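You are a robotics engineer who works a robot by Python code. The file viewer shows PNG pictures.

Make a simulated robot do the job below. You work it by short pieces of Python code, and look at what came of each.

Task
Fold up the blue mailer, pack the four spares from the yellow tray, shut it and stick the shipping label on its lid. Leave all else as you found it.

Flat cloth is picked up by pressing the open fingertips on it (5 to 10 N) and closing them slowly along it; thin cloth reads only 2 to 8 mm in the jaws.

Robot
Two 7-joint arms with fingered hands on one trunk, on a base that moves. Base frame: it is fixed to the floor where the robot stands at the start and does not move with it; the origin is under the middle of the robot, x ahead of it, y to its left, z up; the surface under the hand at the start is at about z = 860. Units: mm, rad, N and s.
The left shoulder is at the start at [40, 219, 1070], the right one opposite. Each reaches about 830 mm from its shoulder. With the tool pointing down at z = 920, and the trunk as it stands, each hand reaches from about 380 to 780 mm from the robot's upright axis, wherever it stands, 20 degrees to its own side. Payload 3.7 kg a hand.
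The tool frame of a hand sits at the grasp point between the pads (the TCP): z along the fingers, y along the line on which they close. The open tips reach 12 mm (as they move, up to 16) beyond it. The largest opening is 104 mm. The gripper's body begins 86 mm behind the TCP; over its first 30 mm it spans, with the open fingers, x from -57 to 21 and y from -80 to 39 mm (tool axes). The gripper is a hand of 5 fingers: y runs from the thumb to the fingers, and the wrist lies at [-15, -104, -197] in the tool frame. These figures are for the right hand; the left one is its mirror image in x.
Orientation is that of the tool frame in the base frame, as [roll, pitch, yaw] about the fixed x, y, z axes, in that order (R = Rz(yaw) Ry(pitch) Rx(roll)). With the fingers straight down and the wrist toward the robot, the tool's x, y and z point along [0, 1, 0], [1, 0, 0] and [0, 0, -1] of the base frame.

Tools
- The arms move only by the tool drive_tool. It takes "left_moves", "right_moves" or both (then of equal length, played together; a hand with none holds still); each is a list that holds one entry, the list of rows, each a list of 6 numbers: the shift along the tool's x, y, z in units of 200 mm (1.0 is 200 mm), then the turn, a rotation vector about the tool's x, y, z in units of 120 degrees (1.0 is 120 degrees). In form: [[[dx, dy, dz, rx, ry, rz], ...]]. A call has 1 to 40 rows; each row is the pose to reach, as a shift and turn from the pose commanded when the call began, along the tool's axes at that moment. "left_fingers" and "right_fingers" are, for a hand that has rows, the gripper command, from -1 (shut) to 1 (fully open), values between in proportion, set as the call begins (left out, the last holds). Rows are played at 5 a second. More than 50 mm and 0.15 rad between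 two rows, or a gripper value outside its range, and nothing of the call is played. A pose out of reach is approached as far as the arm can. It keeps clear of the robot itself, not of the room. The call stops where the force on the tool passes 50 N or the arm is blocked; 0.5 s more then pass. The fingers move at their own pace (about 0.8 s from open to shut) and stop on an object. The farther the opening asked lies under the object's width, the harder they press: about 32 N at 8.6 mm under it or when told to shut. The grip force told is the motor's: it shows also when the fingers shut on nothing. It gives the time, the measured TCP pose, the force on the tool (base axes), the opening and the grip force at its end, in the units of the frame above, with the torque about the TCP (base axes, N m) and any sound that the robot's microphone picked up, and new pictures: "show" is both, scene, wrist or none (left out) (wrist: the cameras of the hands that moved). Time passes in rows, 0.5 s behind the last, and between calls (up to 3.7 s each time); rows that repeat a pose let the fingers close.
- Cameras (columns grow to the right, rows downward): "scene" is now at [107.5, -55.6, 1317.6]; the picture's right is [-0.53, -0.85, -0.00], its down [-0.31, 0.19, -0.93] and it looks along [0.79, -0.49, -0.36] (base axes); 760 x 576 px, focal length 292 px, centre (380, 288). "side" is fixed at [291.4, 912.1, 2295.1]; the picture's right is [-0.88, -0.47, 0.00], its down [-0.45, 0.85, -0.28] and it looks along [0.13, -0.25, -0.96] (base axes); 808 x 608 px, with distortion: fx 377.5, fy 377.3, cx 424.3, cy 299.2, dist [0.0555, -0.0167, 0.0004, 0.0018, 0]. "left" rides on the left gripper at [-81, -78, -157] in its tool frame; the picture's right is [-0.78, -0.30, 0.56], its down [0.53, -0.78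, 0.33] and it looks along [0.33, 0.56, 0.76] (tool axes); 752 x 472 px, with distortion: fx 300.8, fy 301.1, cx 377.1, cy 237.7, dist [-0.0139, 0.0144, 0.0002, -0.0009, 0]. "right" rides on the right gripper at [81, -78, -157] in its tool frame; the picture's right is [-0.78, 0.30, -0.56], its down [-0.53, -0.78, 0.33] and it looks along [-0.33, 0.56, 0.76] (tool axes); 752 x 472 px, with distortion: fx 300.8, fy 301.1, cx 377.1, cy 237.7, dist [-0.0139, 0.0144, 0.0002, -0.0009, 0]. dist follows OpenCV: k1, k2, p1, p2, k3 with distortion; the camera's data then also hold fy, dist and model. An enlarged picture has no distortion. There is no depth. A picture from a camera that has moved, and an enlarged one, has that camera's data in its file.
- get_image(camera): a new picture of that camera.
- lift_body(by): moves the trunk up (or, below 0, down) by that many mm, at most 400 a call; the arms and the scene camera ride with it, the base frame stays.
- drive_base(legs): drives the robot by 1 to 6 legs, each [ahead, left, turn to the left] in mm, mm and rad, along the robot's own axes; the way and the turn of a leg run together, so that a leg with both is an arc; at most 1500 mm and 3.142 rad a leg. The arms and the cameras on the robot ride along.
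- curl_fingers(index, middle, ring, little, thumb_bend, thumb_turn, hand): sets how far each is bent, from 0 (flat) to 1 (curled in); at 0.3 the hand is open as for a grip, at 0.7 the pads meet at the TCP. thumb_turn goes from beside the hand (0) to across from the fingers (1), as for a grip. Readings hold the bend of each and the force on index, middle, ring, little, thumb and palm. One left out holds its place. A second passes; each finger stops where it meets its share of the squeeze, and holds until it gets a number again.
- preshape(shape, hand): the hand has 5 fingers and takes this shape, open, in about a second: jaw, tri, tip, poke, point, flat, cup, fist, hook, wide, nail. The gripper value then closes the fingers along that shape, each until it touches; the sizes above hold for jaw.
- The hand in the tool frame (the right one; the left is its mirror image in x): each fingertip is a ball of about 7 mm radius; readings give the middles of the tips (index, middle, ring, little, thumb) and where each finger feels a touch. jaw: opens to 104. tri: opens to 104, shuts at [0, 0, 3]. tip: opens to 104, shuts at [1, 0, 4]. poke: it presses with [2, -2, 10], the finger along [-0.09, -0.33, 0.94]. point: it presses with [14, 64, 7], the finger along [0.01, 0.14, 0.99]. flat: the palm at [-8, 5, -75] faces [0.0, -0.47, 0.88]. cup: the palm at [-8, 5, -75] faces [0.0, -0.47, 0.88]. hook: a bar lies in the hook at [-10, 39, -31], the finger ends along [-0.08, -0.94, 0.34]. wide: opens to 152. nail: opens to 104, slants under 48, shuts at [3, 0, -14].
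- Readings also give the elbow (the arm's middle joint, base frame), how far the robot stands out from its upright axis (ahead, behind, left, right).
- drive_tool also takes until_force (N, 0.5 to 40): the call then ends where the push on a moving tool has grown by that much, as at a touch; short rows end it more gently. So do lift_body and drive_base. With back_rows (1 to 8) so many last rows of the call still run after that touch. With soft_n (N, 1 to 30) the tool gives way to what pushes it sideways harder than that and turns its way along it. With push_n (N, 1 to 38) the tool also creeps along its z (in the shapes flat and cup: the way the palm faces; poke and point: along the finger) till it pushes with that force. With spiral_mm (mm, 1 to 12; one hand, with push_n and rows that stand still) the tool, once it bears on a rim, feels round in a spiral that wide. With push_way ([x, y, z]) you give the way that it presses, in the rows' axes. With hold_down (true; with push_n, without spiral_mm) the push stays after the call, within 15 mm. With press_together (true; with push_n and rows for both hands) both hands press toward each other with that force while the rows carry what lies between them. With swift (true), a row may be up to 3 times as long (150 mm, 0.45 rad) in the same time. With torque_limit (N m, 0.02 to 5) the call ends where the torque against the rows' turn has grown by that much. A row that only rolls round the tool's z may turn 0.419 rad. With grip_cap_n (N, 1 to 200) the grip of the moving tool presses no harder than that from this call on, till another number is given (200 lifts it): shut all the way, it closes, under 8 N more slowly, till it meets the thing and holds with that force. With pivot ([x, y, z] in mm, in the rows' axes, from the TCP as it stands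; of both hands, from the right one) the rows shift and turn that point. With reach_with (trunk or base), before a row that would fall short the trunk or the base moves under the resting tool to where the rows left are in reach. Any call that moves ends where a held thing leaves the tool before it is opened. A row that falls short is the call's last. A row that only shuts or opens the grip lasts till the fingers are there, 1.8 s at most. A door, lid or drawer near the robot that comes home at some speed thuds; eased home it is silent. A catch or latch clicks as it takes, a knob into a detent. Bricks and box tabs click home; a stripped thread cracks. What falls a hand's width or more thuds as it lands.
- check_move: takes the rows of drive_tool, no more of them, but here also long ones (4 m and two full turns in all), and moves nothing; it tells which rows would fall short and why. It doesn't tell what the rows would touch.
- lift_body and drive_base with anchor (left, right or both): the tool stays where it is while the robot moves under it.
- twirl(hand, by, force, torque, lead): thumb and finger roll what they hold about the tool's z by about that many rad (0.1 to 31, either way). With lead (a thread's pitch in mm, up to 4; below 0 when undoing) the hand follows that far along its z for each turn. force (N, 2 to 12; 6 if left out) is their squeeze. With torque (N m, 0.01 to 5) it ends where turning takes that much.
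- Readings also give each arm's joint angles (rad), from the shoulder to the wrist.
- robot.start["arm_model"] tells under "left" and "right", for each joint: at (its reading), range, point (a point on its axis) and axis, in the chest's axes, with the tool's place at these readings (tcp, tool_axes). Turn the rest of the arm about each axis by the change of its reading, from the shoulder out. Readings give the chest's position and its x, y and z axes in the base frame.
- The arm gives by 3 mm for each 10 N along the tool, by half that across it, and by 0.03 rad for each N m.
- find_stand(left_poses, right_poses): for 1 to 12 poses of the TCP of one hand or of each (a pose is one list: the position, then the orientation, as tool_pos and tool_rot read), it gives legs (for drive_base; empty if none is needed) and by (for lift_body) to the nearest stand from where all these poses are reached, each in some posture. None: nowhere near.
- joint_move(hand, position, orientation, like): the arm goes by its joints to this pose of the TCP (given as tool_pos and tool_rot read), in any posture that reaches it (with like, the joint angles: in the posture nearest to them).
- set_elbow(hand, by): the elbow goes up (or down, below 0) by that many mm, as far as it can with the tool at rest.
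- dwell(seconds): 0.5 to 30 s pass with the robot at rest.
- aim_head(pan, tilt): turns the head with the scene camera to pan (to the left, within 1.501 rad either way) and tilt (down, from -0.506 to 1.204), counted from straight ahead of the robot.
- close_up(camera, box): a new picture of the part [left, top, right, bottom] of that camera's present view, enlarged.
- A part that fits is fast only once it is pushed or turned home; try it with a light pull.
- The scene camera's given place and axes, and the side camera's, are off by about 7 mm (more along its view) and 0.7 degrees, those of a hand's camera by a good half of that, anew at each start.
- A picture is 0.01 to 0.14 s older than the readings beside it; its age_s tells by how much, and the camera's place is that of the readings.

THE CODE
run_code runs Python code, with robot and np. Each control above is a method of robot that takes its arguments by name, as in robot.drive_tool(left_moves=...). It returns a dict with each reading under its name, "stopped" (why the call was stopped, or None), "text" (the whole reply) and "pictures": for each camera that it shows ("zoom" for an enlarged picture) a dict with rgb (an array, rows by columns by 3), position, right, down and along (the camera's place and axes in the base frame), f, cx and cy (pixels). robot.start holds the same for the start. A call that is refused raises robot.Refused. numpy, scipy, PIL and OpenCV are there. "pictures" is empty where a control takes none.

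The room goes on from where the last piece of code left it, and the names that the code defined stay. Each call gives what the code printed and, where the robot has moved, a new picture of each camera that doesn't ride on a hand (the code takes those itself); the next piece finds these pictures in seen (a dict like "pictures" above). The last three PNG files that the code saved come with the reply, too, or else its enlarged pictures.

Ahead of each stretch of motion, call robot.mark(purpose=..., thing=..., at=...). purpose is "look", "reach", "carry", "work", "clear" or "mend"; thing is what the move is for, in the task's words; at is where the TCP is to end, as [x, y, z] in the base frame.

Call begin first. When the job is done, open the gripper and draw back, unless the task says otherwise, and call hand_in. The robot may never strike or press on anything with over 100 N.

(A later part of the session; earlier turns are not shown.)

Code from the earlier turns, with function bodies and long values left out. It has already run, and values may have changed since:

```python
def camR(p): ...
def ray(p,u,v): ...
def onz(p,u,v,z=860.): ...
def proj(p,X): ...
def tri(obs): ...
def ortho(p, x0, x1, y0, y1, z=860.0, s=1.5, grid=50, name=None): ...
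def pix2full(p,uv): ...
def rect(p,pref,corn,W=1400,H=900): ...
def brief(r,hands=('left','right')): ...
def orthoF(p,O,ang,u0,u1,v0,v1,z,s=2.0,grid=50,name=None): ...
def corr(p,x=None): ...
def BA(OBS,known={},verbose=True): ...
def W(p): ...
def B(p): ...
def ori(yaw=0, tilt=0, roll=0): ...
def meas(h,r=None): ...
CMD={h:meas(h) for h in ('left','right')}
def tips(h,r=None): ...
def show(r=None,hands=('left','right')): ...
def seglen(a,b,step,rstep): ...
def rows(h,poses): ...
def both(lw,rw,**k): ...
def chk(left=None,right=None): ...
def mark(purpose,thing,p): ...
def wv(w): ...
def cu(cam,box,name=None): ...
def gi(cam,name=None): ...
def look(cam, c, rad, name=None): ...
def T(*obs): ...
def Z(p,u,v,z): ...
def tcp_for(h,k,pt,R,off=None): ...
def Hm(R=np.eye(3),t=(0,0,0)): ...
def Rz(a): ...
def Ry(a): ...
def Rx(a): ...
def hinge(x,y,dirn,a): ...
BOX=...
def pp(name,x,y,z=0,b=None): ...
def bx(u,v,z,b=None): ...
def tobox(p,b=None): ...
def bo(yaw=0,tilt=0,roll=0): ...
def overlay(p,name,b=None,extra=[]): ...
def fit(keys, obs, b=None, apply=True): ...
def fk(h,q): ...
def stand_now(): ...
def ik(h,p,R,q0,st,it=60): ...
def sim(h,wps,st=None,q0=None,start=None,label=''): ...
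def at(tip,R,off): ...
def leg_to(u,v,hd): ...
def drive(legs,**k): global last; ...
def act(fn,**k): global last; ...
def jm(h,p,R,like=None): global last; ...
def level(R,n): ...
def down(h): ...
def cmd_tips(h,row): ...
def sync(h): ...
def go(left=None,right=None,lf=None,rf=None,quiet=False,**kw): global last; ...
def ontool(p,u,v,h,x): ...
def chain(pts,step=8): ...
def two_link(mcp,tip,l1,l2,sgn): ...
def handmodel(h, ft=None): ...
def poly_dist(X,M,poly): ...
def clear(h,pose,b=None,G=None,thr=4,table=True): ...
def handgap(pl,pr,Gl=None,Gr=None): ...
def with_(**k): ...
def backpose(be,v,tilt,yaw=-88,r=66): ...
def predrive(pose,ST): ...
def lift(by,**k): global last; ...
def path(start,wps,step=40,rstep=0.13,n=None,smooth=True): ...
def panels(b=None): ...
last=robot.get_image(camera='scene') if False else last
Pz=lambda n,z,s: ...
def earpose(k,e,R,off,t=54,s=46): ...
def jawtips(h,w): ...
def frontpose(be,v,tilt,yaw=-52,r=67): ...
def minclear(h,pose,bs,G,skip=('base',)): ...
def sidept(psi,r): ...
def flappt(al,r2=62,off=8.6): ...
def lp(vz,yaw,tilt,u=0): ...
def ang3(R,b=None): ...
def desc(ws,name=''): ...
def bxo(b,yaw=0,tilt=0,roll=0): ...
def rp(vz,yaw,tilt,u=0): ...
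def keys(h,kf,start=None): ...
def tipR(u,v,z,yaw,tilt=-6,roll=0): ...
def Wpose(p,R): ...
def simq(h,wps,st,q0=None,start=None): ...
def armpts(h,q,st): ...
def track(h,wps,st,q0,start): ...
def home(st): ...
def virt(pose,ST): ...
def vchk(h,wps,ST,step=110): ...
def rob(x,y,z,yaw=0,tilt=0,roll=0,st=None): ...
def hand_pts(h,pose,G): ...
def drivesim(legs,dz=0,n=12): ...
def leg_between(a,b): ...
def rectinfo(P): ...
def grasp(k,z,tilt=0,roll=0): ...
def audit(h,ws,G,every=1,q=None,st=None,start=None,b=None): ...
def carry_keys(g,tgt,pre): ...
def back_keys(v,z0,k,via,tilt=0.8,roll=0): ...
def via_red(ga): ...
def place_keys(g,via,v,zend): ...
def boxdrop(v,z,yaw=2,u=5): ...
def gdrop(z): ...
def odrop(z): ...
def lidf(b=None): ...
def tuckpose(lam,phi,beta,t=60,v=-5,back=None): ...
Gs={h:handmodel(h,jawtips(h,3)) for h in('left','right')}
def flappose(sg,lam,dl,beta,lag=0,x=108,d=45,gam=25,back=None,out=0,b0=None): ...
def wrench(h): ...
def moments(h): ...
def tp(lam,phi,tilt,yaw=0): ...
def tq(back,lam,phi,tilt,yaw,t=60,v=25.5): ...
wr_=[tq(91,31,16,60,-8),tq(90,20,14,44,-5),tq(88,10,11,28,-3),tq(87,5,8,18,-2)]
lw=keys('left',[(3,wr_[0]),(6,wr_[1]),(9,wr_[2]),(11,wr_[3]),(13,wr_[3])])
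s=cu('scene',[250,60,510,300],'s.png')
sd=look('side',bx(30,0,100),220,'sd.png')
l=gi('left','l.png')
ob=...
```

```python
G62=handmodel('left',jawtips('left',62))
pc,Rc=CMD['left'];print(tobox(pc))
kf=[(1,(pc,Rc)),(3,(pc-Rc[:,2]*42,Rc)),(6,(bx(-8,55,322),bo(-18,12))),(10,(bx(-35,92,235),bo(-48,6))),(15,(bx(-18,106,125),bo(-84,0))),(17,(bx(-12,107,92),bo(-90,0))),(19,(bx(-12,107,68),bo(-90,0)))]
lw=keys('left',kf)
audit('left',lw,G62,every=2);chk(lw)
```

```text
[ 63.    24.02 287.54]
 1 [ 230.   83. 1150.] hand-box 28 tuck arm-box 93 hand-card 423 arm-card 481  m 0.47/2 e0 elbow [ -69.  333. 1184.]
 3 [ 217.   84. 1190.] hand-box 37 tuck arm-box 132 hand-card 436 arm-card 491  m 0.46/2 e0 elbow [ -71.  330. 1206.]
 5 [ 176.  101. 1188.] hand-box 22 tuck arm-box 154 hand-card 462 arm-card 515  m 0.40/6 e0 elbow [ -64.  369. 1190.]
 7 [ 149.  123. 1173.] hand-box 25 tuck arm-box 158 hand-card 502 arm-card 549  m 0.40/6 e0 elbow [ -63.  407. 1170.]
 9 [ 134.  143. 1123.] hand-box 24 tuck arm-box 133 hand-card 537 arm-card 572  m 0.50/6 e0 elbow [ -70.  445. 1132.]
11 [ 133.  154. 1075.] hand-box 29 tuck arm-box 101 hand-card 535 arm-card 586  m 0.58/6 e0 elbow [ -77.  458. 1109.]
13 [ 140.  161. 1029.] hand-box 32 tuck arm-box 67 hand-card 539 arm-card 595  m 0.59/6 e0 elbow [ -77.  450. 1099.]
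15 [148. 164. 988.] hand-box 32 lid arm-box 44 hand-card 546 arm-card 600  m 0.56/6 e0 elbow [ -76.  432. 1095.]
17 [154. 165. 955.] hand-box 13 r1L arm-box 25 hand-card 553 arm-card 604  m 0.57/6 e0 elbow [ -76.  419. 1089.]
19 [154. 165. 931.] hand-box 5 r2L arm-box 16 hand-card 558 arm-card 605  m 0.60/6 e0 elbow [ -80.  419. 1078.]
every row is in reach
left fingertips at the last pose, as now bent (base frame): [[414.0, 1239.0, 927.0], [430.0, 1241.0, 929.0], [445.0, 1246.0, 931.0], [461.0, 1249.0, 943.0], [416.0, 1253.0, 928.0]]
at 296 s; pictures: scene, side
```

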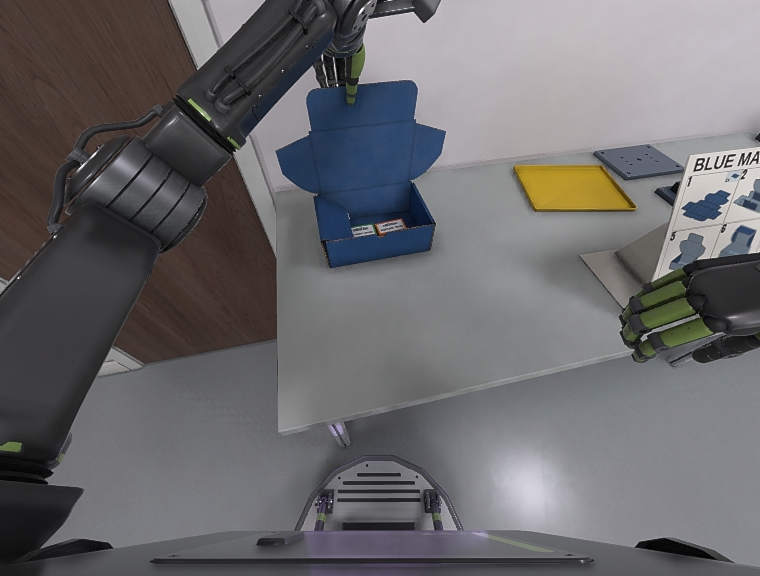

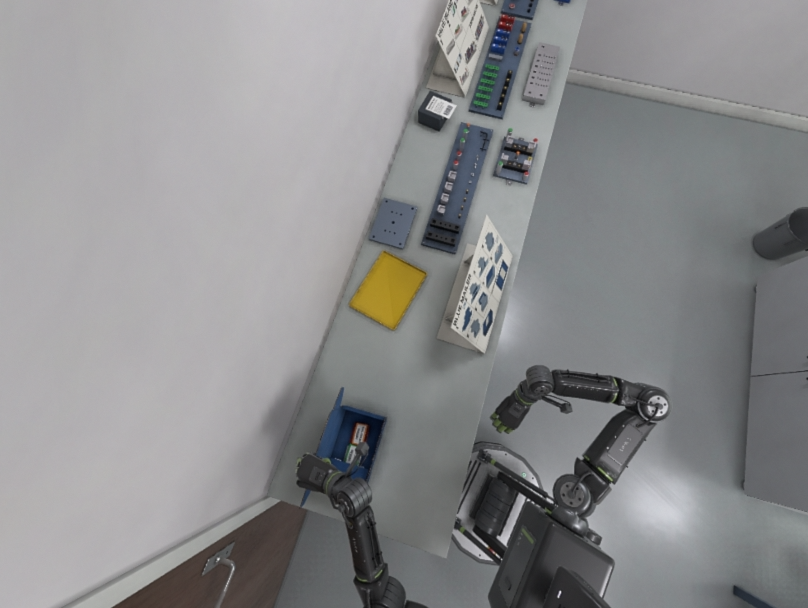

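```python
mark('mend','left inner flap of the mailer, sprung from its slots',lw[-1][0])
go(left=lw,lf=wv(62))
s=cu('scene',[250,60,510,300],'s.png');sd=look('side',bx(0,30,60),170,'sd.png');l=gi('left','l.png')
overlay(sd,'sd.png')
```

```text
t 301.0 stopped: None chest z 1179.4 []
  left p [154.03 166.09 931.  ] err [ 0.66  0.81 -0.02] 0.4 F [0.87 0.74 0.5 ] w 60.2 elbow [ -79.92  419.17 1077.6 ] ff [0.0, 0.1, 0.0, 0.0, 0.0, 0.0]
     q [1.185, 0.33, -0.817, 0.922, 1.419, -1.419, -0.955]
  TEXT: left joints allow a turn about the tool's z of: [0.349, -2.967]
at 301 s; pictures: scene, side, s.png, l.png, sd.png
```

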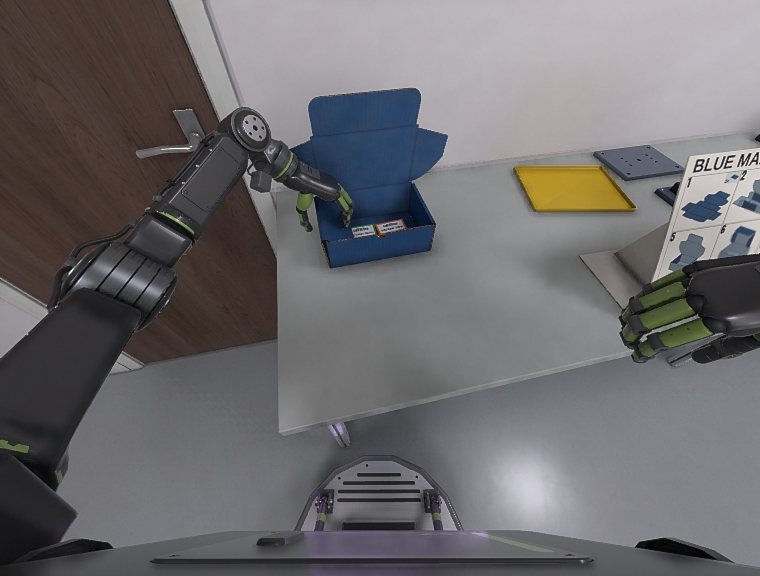

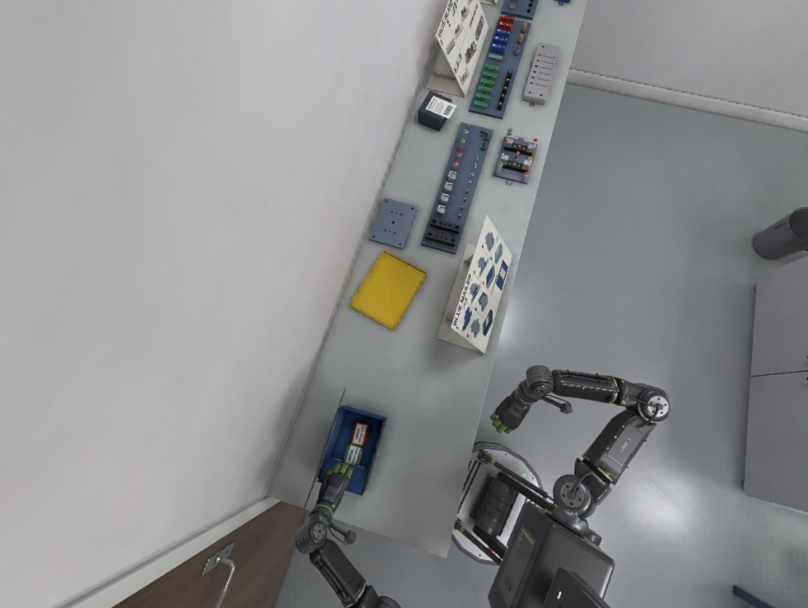

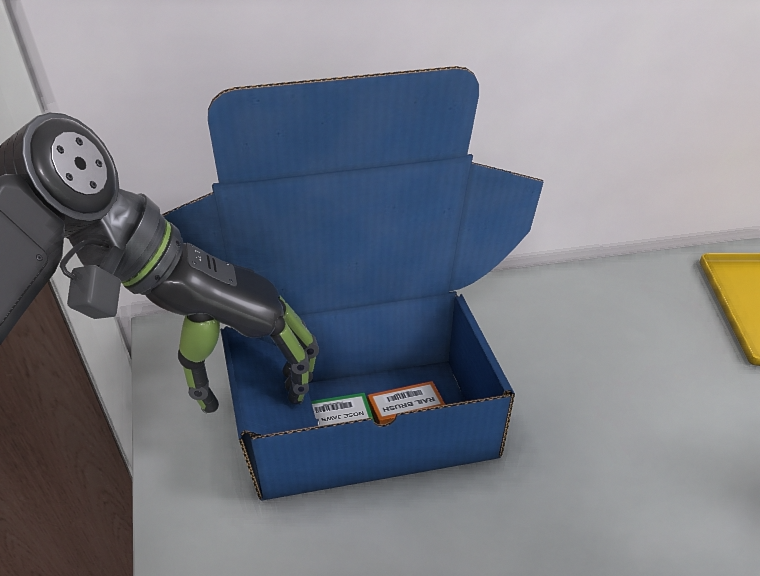

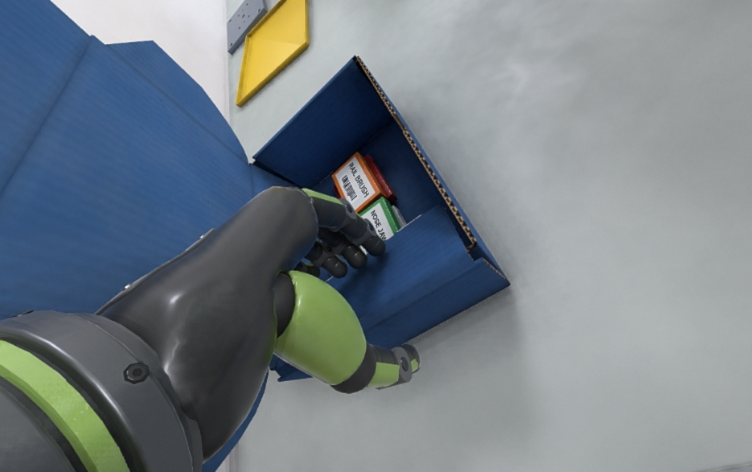

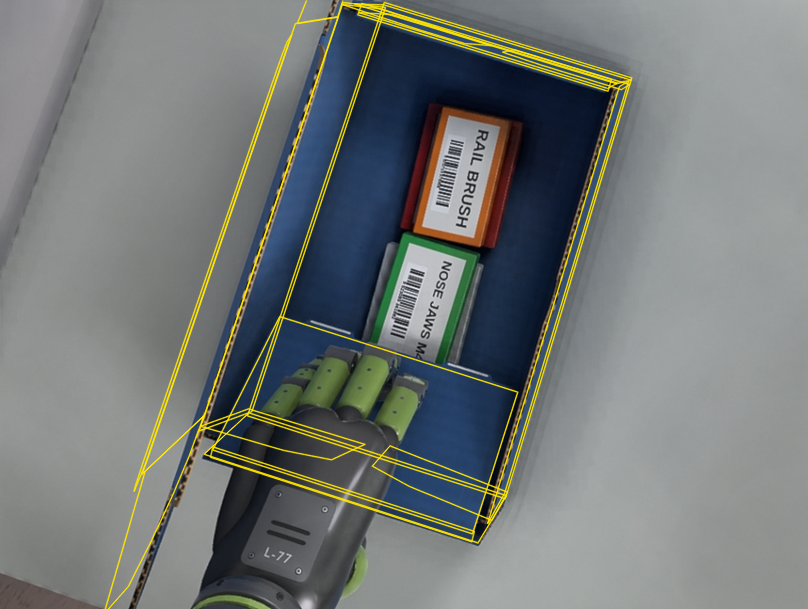

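```python
BOX.update(lid=17,back=86,tuck=7)
mark('mend','left inner flap of the mailer: press it back into its slots',bx(-12,114.5,27))
go(left=keys('left',[(2,(bx(-12,110,58),bo(-90))),(5,(bx(-12,113,42),bo(-90)))]),lf=wv(40),grip_cap_n=8)
print(last['left_fingertips'],last['left_touch'])
s=cu('scene',[300,160,460,280],'s.png');sd=look('side',bx(0,30,60),170,'sd.png');l=gi('left','l.png')
```

```text
t 302.4 stopped: None chest z 1179.4 []
  left p [154.51 171.3  905.2 ] err [0.07 0.15 0.4 ] 0.2 F [ 1.12 -0.03  0.1 ] w 37.4 elbow [ -88.53  420.98 1065.7 ] ff [0.2, 0.3, 0.1, 0.0, 0.1, 0.0]
     q [1.145, 0.33, -0.815, 0.899, 1.412, -1.384, -0.998]
  TEXT: left joints allow a turn about the tool's z of: [0.349, -2.967]
Traceback (most recent call last):
  File "code178", line 4, in <module>
    print(last['left_fingertips'],last['left_touch'])
                                  ~~~~^^^^^^^^^^^^^^
KeyError: 'left_touch'
at 302 s; pictures: scene, side
```

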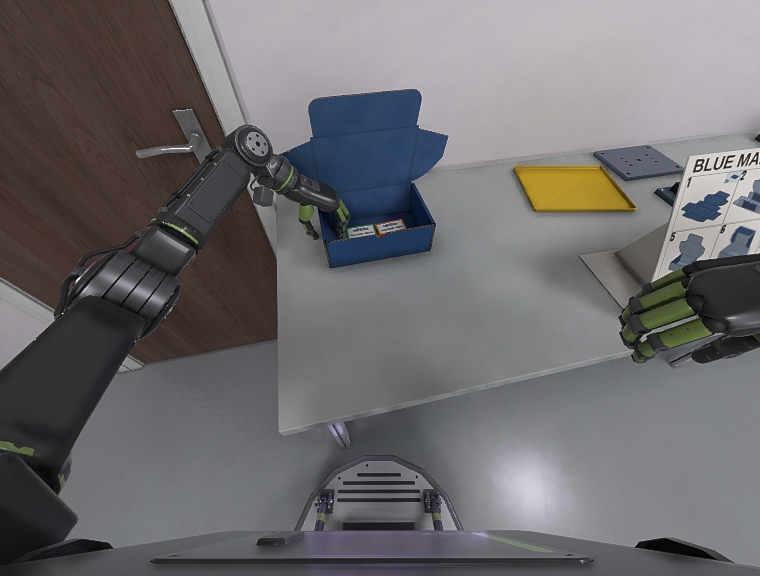

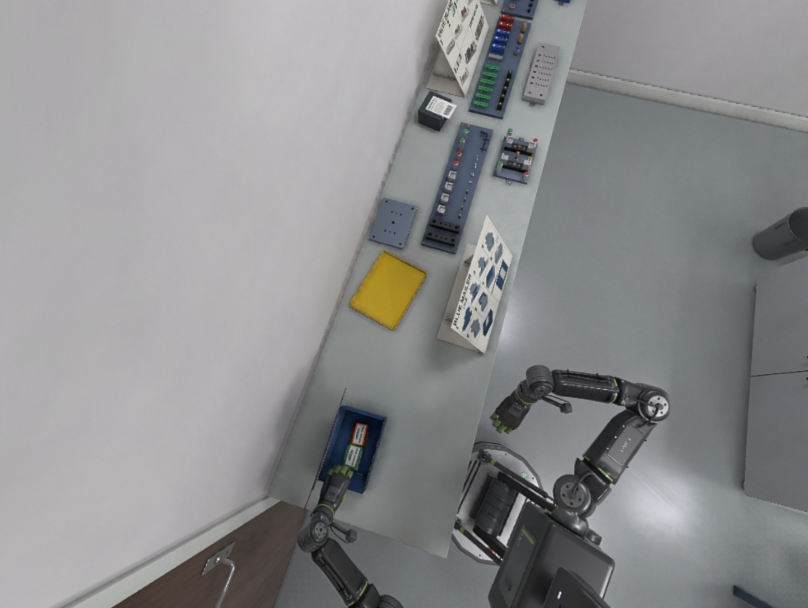

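```python
print(last['left_fingertips'])
s=cu('scene',[300,170,420,270],'s.png');sd=look('side',bx(0,60,40),120,'sd.png');l=cu('left',[280,130,540,400],'l.png')
```

```text
[[-5.6, 27.3, 3.2], [10.5, 27.2, 3.9], [27.1, 26.1, -0.7], [41.7, 28.3, -11.4], [0.1, -24.8, 3.0]]
at 302 s; pictures: s.png, sd.png, l.png
```

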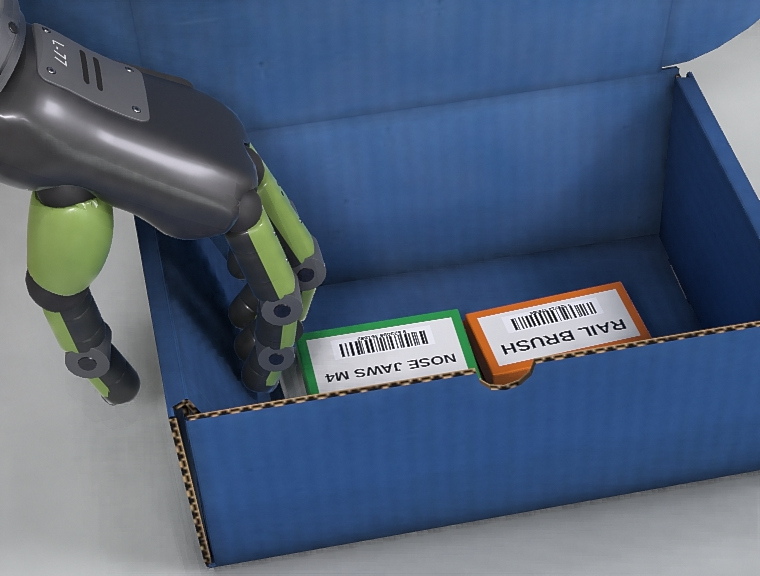

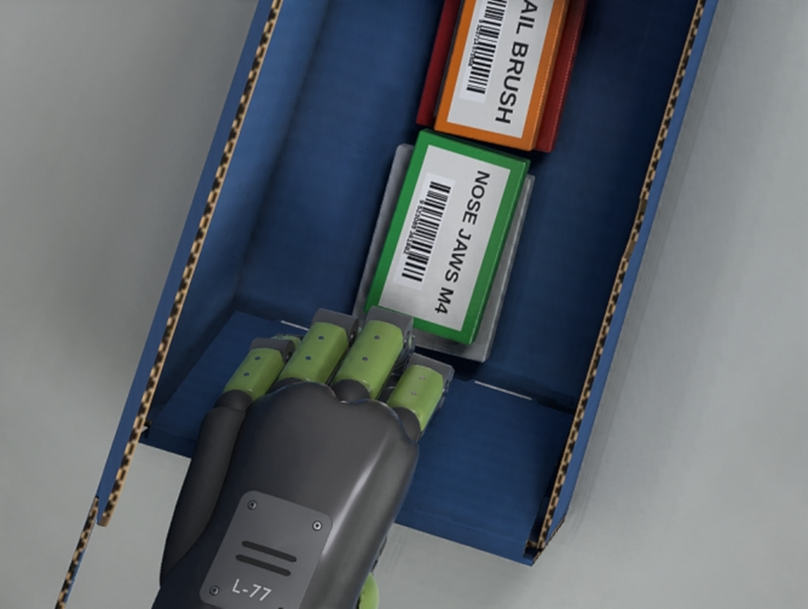

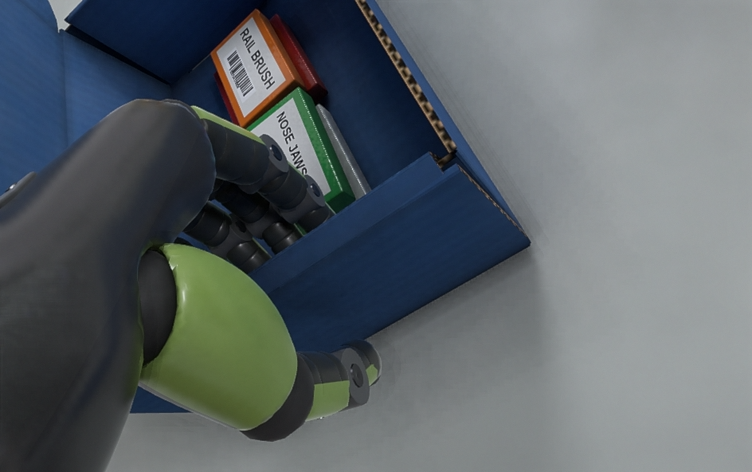

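```python
tg=(bx(-12,114.5,28),bo(-90))
go(left=keys('left',[(3,tg),(11,tg)]),lf=-1,grip_cap_n=33)
def extra(): return [l_ for l_ in last['text'].split('\n') if not l_.startswith(('left_','right_','clock','trunk','robot x','stands','chest','head')) and 'joints allow' not in l_]
print(last['left_fingertips'],last.get('left_touch'),extra())
s=cu('scene',[300,170,420,270],'s.png');sd=look('side',bx(0,70,40),110,'sd.png');l=cu('left',[280,130,540,400],'l.png')
```

```text
t 304.8 stopped: None chest z 1177.0 []
  left p [153.4  171.84 891.7 ] err [-0.73 -0.73  0.36] 0.4 F [-0.25  0.26 -0.6 ] w 17.3 elbow [ -86.01  422.29 1060.7 ] ff [13.5, 6.0, 3.4, 0.0, 22.8, 0.1]
     q [1.138, 0.342, -0.853, 0.895, 1.445, -1.353, -1.012]
  TEXT: left joints allow a turn about the tool's z of: [0.349, -2.967]
[[-4.7, 16.7, 3.3], [10.8, 16.7, 3.4], [26.4, 17.3, 0.6], [42.2, 18.1, -12.8], [-1.5, -0.6, -0.8]] [[-4.7, 12.5, 3.0], [11.0, 13.8, 2.9], [27.3, 12.0, -0.1], None, [-1.2, 4.2, -0.2]] []
at 305 s; pictures: scene, side, s.png, sd.png, l.png
```

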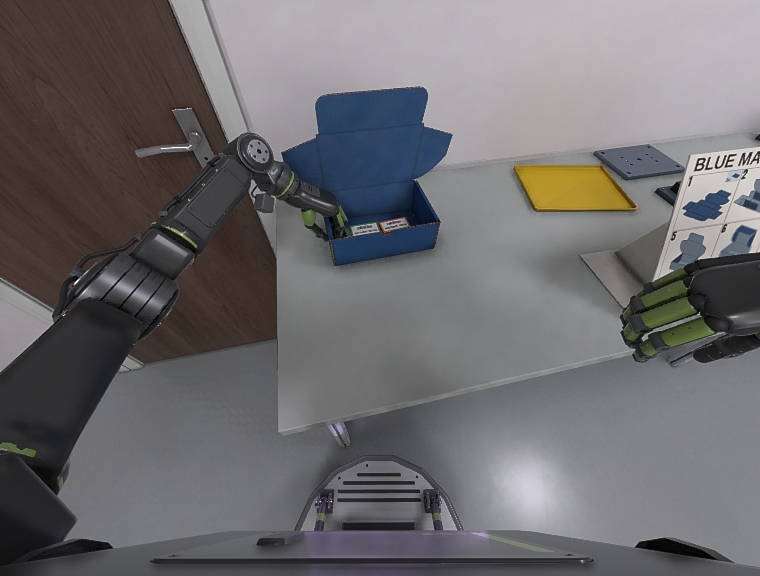

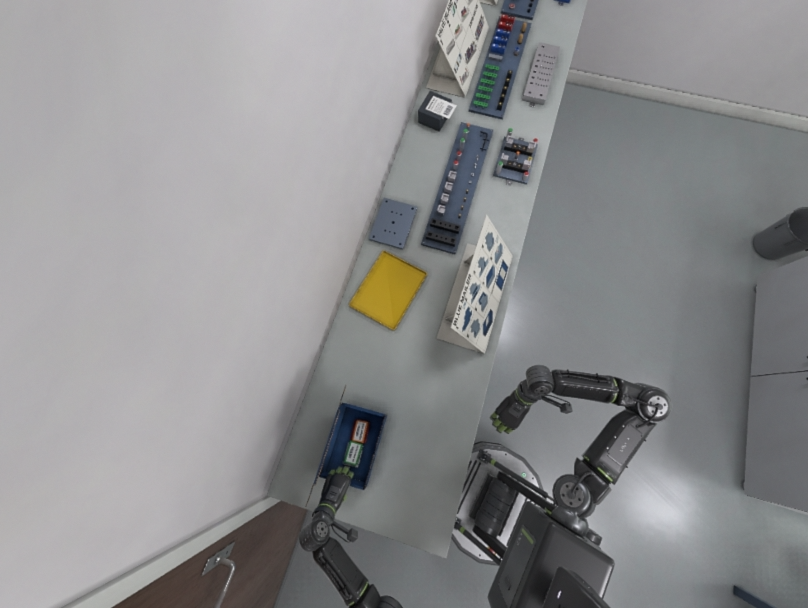

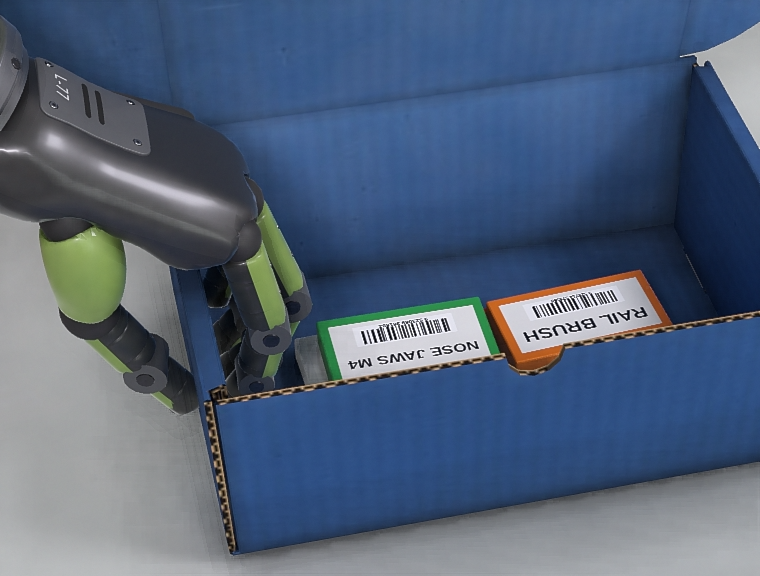

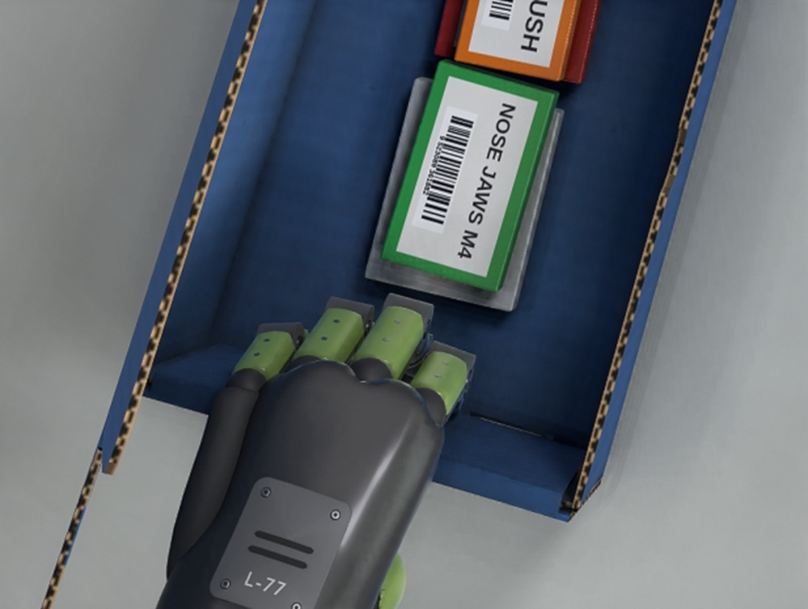

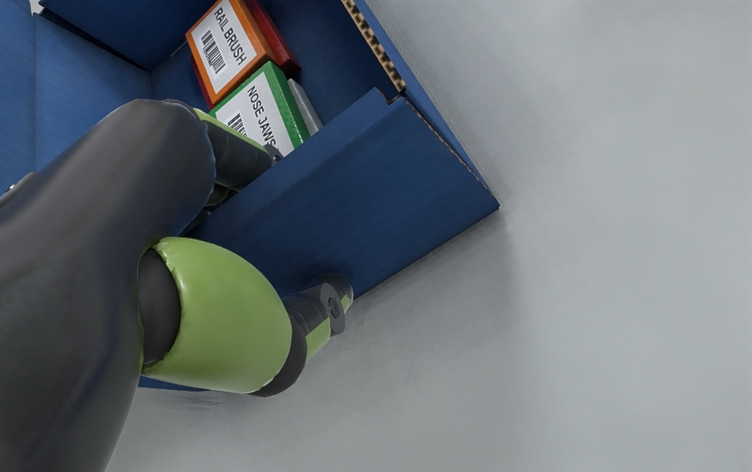

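```python
z1=cu('scene',[318,228,346,250],'z1.png');z2=cu('scene',[412,198,448,228],'z2.png');z3=look('side',Z(sd,505,425,864),28,'z3.png')
```

```text
at 305 s; pictures: z1.png, z2.png, z3.png
```

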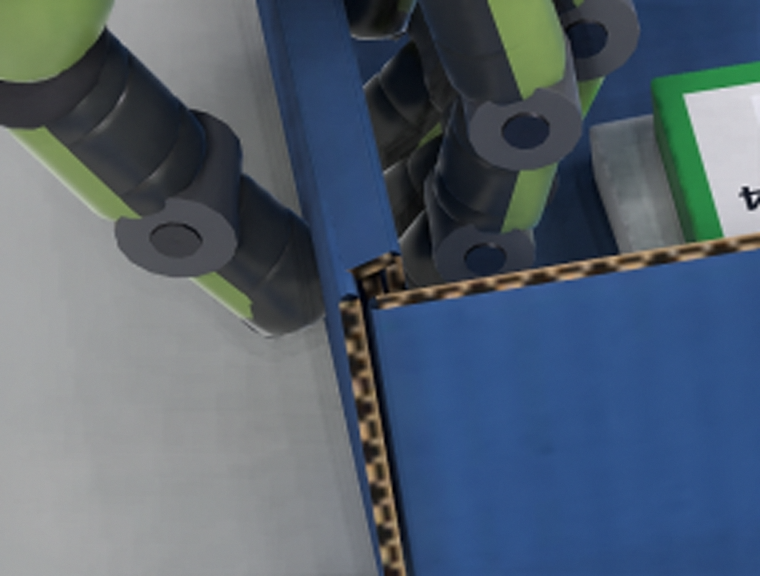

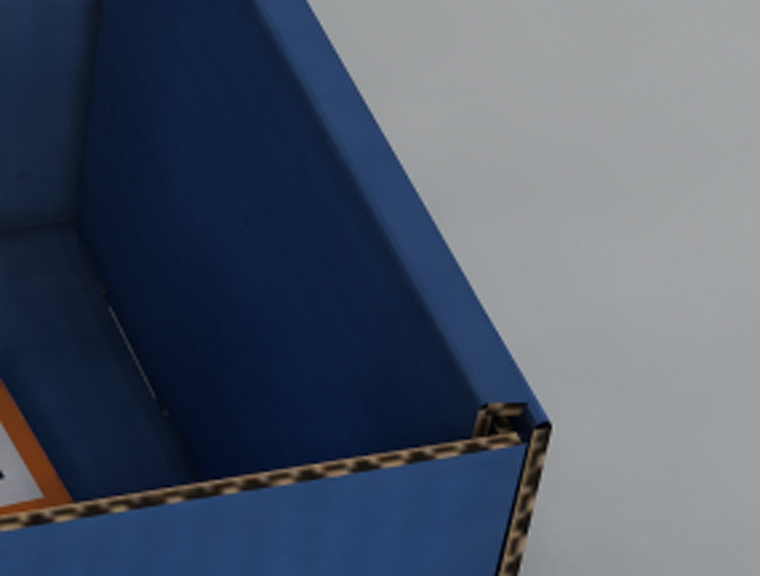

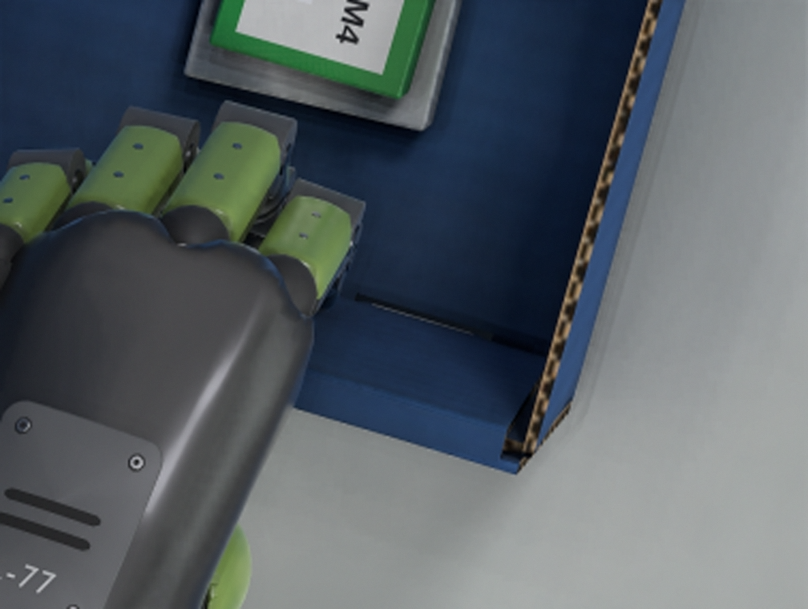

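```python
BOX.update(v=50.5,sL=90,r1L=80,r2L=100,th=0.8,front=90)
pc,Rc=CMD['left'];print(tobox(pc))
NB=dict(BOX);NB.update(u=78,v=70,th=-12.4)
rel=tobox(pc)
tgt=(bx(*rel,NB)+[0,0,1.0],bxo(NB,-90-6))
lw=keys('left',[(2,(pc+[-6,2,1.5],Rc)),(8,tgt),(9,tgt)])
chk(lw)
mark('mend','blue mailer: draw it back square',tgt[0])
go(left=lw)
BOX.update(u=80,v=70,th=-11)
s=cu('scene',[250,60,510,300],'s.png');sd=look('side',bx(20,0,80),220,'sd.png')
```

```text
[-11.48 122.24  28.54]
every row is in reach
left fingertips at the last pose, as now bent (base frame): [[346.0, 1241.0, 889.0], [362.0, 1239.0, 889.0], [378.0, 1237.0, 892.0], [393.0, 1235.0, 905.0], [352.0, 1259.0, 893.0]]
t 307.1 stopped: None chest z 1177.0 []
  left p [ 93.22 192.32 892.6 ] err [0.48 0.47 0.94] 0.3 F [ 1.31 -0.58  0.1 ] w 13.3 elbow [-100.27  456.64 1047.6 ] ff [17.4, 5.4, 0.8, 0.0, 23.2, 0.0]
     q [1.061, 0.438, -0.845, 1.124, 1.538, -1.522, -1.175]
  TEXT: left joints allow a turn about the tool's z of: [0.873, -4.189]
at 307 s; pictures: scene, side, s.png, sd.png
```

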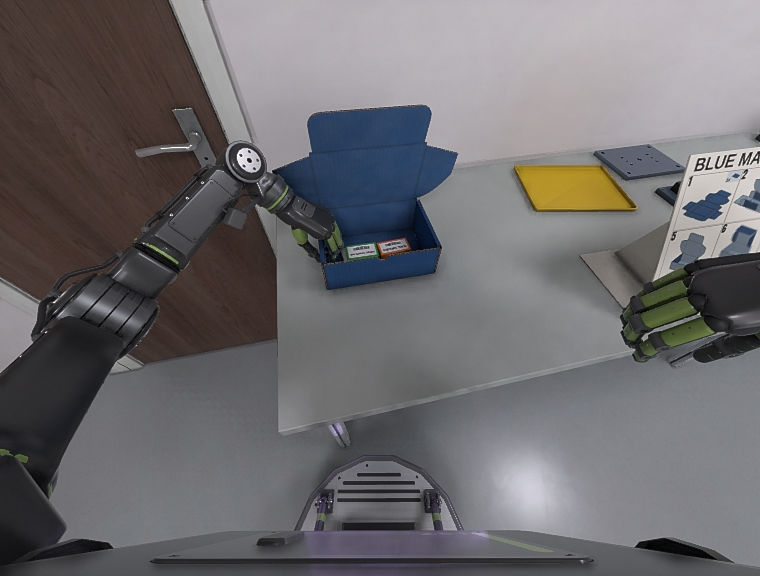

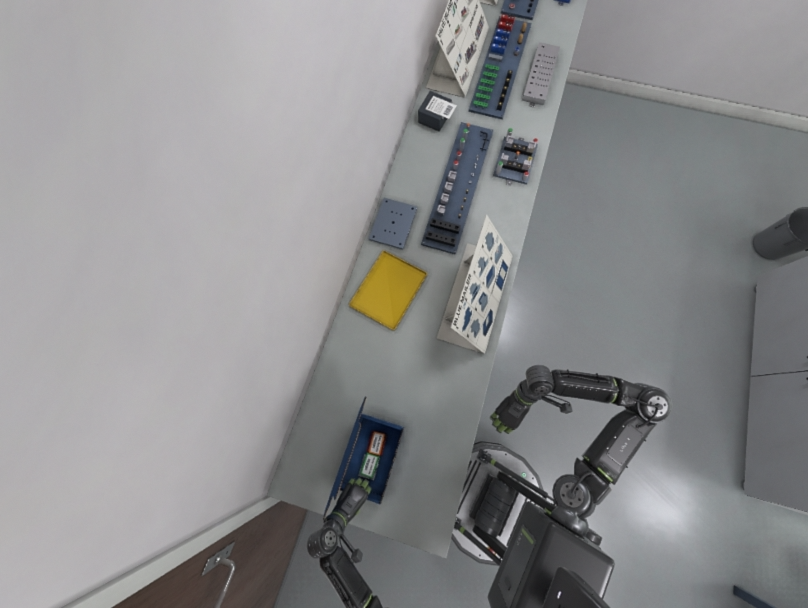

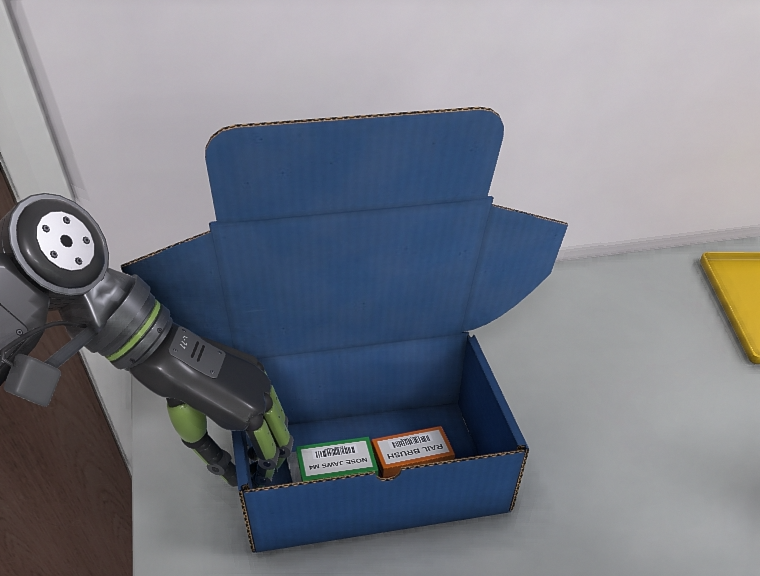

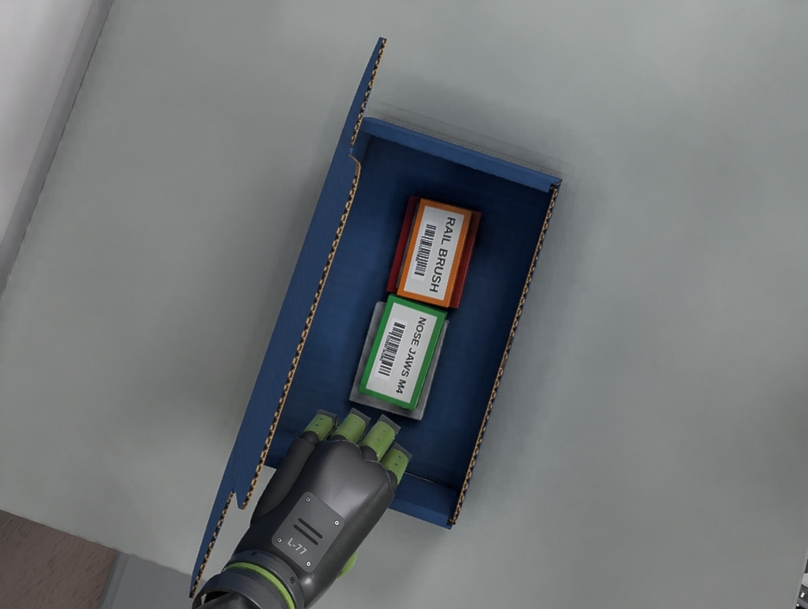

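```python
obs=[(s,247,490,'front',79,-115.5),(s,525,449,'front',79,115.5),(s,210,223,'lid',150.5,107.4),(s,493,198,'lid',150.5,-107.4),(sd,557,186,'front',79,115.5),(sd,453,522,'front',79,-115.5)]
fit(['u','v','th','lid'],obs)
fit(['u','v','th','lid','dR','dL'],obs+[(s,567,224,'dR',71,118),(sd,384,39,'dR',71,118),(sd,192,596,'dL',71,-118),(s,121,265,'dL',71,-118)])
s=cu('scene',[250,60,510,300]); overlay(s,'a.png'); 
sd2=look('side',bx(0,0,80),230); overlay(sd2,'b.png')
print(BOX)
```

```text
{'u': 100.0, 'v': 67.3, 'th': -1.2, 'lid': 14.5} res mm [2.5  1.69 1.68 1.6  0.45 3.08]
{'u': 99.9, 'v': 67.8, 'th': -0.9, 'lid': 14.6, 'dR': -0.4, 'dL': -2.3} res mm [3.03 1.39 2.24 1.96 0.87 2.44 1.69 1.   2.67 3.83]
{'u': 99.89367481091702, 'v': 67.8498127009439, 'th': -0.9039197556647818, 'front': 90, 'back': 86, 'lid': 14.56058117073063, 'tuck': 7, 'dL': -2.3376916041066065, 'dR': -0.3992542999911775, 'eFL': 93.78996173606492, 'eFR': 90, 'eBL': 92.02450232888596, 'eBR': 91, 'sL': 90, 'sR': 90, 'r1L': 80, 'r2L': 100, 'r1R': 90, 'r2R': 90, 'z': 0, 'rx': 0, 'ry': 0}
at 307 s; pictures: a.png, b.png
```

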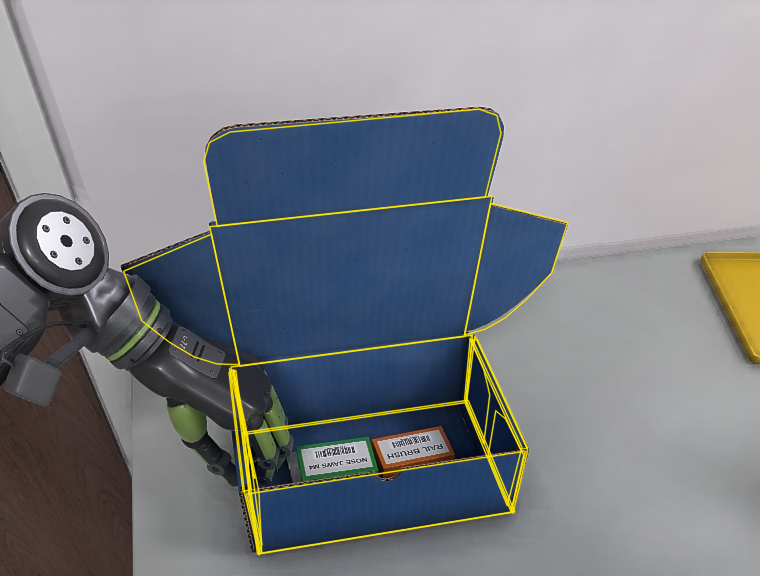

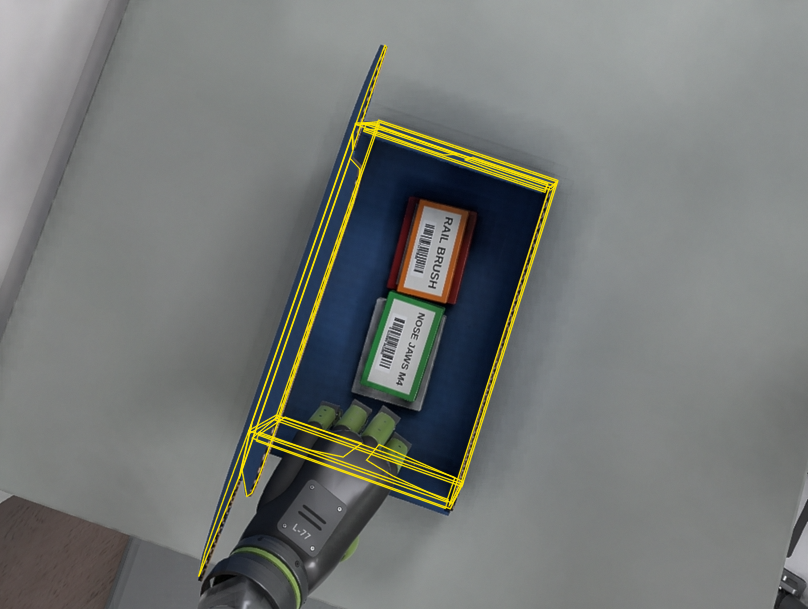

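```python
show()
print(robot.start['arm_model']['right'])
```

```text
t 307.1 stopped: None chest z 1177.0 []
  left p [ 93.22 192.32 892.6 ] err [0.48 0.47 0.94] 0.3 F [ 1.31 -0.58  0.1 ] w 13.3 elbow [-100.27  456.64 1047.6 ] ff [17.4, 5.4, 0.8, 0.0, 23.2, 0.0]
     q [1.061, 0.438, -0.845, 1.124, 1.538, -1.522, -1.175]
  right p [-289.35 -186.55 1055.8 ] err [ 1.32 -0.72  1.01] 0.2 F [0.75 0.66 0.6 ] w 52.0 elbow [-603.11 -322.98 1224.8 ] ff [0.0, 0.0, 0.1, 0.0, 0.0, 0.0]
     q [1.058, 1.861, -0.874, 2.192, 2.382, -1.354, -1.134]
  TEXT: left joints allow a turn about the tool's z of: [0.873, -4.189]
{'at': [1.29311, 1.22662, -0.52028, 1.9525, -1.77378, 1.81218, -2.59338], 'range': [[-1.15192, 2.96706], [-0.40143, 2.56563], [-2.56563, 2.56563], [0.03491, 2.51327], [-2.86234, 2.86234], [-2.00713, 2.00713], [-3.00197, 3.00197]], 'point': [[38.3, -148.8, 0.9], [38.3, -217.4, 1.0], [69.2, -306.9, -7.6], [155.0, -512.6, -13.5], [214.5, -481.3, 54.7], [317.3, -380.2, 192.0], [350.6, -380.4, 148.2]], 'axis': [[0.0, -1.0, 0.0017], [-0.2726, -0.0016, -0.9621], [0.3247, -0.9415, -0.0904], [-0.6503, -0.2916, 0.7015], [0.5165, 0.5075, 0.6897], [-0.4146, 0.853, -0.3171], [0.6041, -0.0027, -0.7969]], 'slides': [False, False, False, False, False, False, False], 'tcp': [422.3, -365.9, -5.0], 'tool_axes': [[0.0008, 1.0, -0.0027], [1.0, -0.0008, 0.0028], [0.0028, -0.0027, -1.0]]}
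at 307 s; pictures: none, as the robot has not moved
```

```python
BOX.update(r1L=82,r2L=98,r1R=82,r2R=98)
pr_=(bx(-22,-119.5,104),bo(90,0))
ws=keys('right',[(4,(np.array([-120,-135,1030.]),bo(82,0))),(8,(bx(-24,-120,122),bo(90,0))),(10,pr_)])
q=audit('right',ws,Gs['right'])
chk(right=ws)
print(clear('right',(bx(-22,-119.5,92),bo(90,0)),BOX,Gs['right'],12))
print([handgap(CMD['left'],w_,handmodel('left'),Gs['right']) for w_ in ws[-2:]])
s=look('scene',bx(0,-114,60),70,'a.png'); overlay(s,'b.png')
sd2=look('side',bx(0,-114,60),95,'c.png')
```

```text
!! step too long right 70.0 0.046
 1 [-250. -176. 1050.] hand-box 278 sR arm-box 367 hand-card 228 arm-card 207  m 0.39/4 e0 elbow [-546. -341. 1198.]
 2 [-208. -164. 1045.] hand-box 237 sR arm-box 330 hand-card 195 arm-card 180  m 0.48/4 e0 elbow [-488. -349. 1162.]
 3 [-165. -150. 1038.] hand-box 195 sR arm-box 293 hand-card 168 arm-card 157  m 0.47/6 e0 elbow [-431. -343. 1133.]
 4 [-120. -135. 1030.] hand-box 153 sR arm-box 247 hand-card 151 arm-card 139  m 0.42/6 e0 elbow [-378. -328. 1116.]
 5 [ -64. -113. 1020.] hand-box 104 sR arm-box 186 hand-card 149 arm-card 122  m 0.38/6 e0 elbow [-321. -300. 1107.]
 6 [  -1.  -86. 1008.] hand-box 60 sR arm-box 118 hand-card 173 arm-card 122  m 0.36/6 e0 elbow [-262. -258. 1108.]
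 7 [ 51. -62. 996.] hand-box 41 r1R arm-box 62 hand-card 208 arm-card 140  m 0.35/6 e0 elbow [-218. -210. 1120.]
 8 [ 74. -52. 985.] hand-box 23 lid arm-box 40 hand-card 225 arm-card 156  m 0.36/6 e0 elbow [-200. -183. 1127.]
 9 [ 75. -51. 975.] hand-box 19 r1R arm-box 38 hand-card 225 arm-card 156  m 0.37/6 e0 elbow [-199. -181. 1123.]
10 [ 76. -51. 967.] hand-box 11 r1R arm-box 32 hand-card 224 arm-card 156  m 0.38/6 e0 elbow [-200. -180. 1119.]
every row is in reach
right fingertips at the last pose, as now bent (base frame): [[374.0, 1047.0, 963.0], [390.0, 1050.0, 963.0], [407.0, 1054.0, 967.0], [421.0, 1058.0, 979.0], [393.0, 983.0, 964.0]]
['index-eFR 9', 'index-sR 2', 'index-r1R -1', 'index-r2R -1', 'middle-sR 2', 'middle-r1R -1', 'middle-r2R -1', 'ring-sR 6', 'ring-r1R 3', 'ring-r2R 3', 'thumb-sR 6', 'thumb-r1R 6', 'thumb-r2R 11']
[(159, 'ring', 'middle'), (157, 'ring', 'middle')]
at 307 s; pictures: scene, side, a.png, b.png, c.png
```

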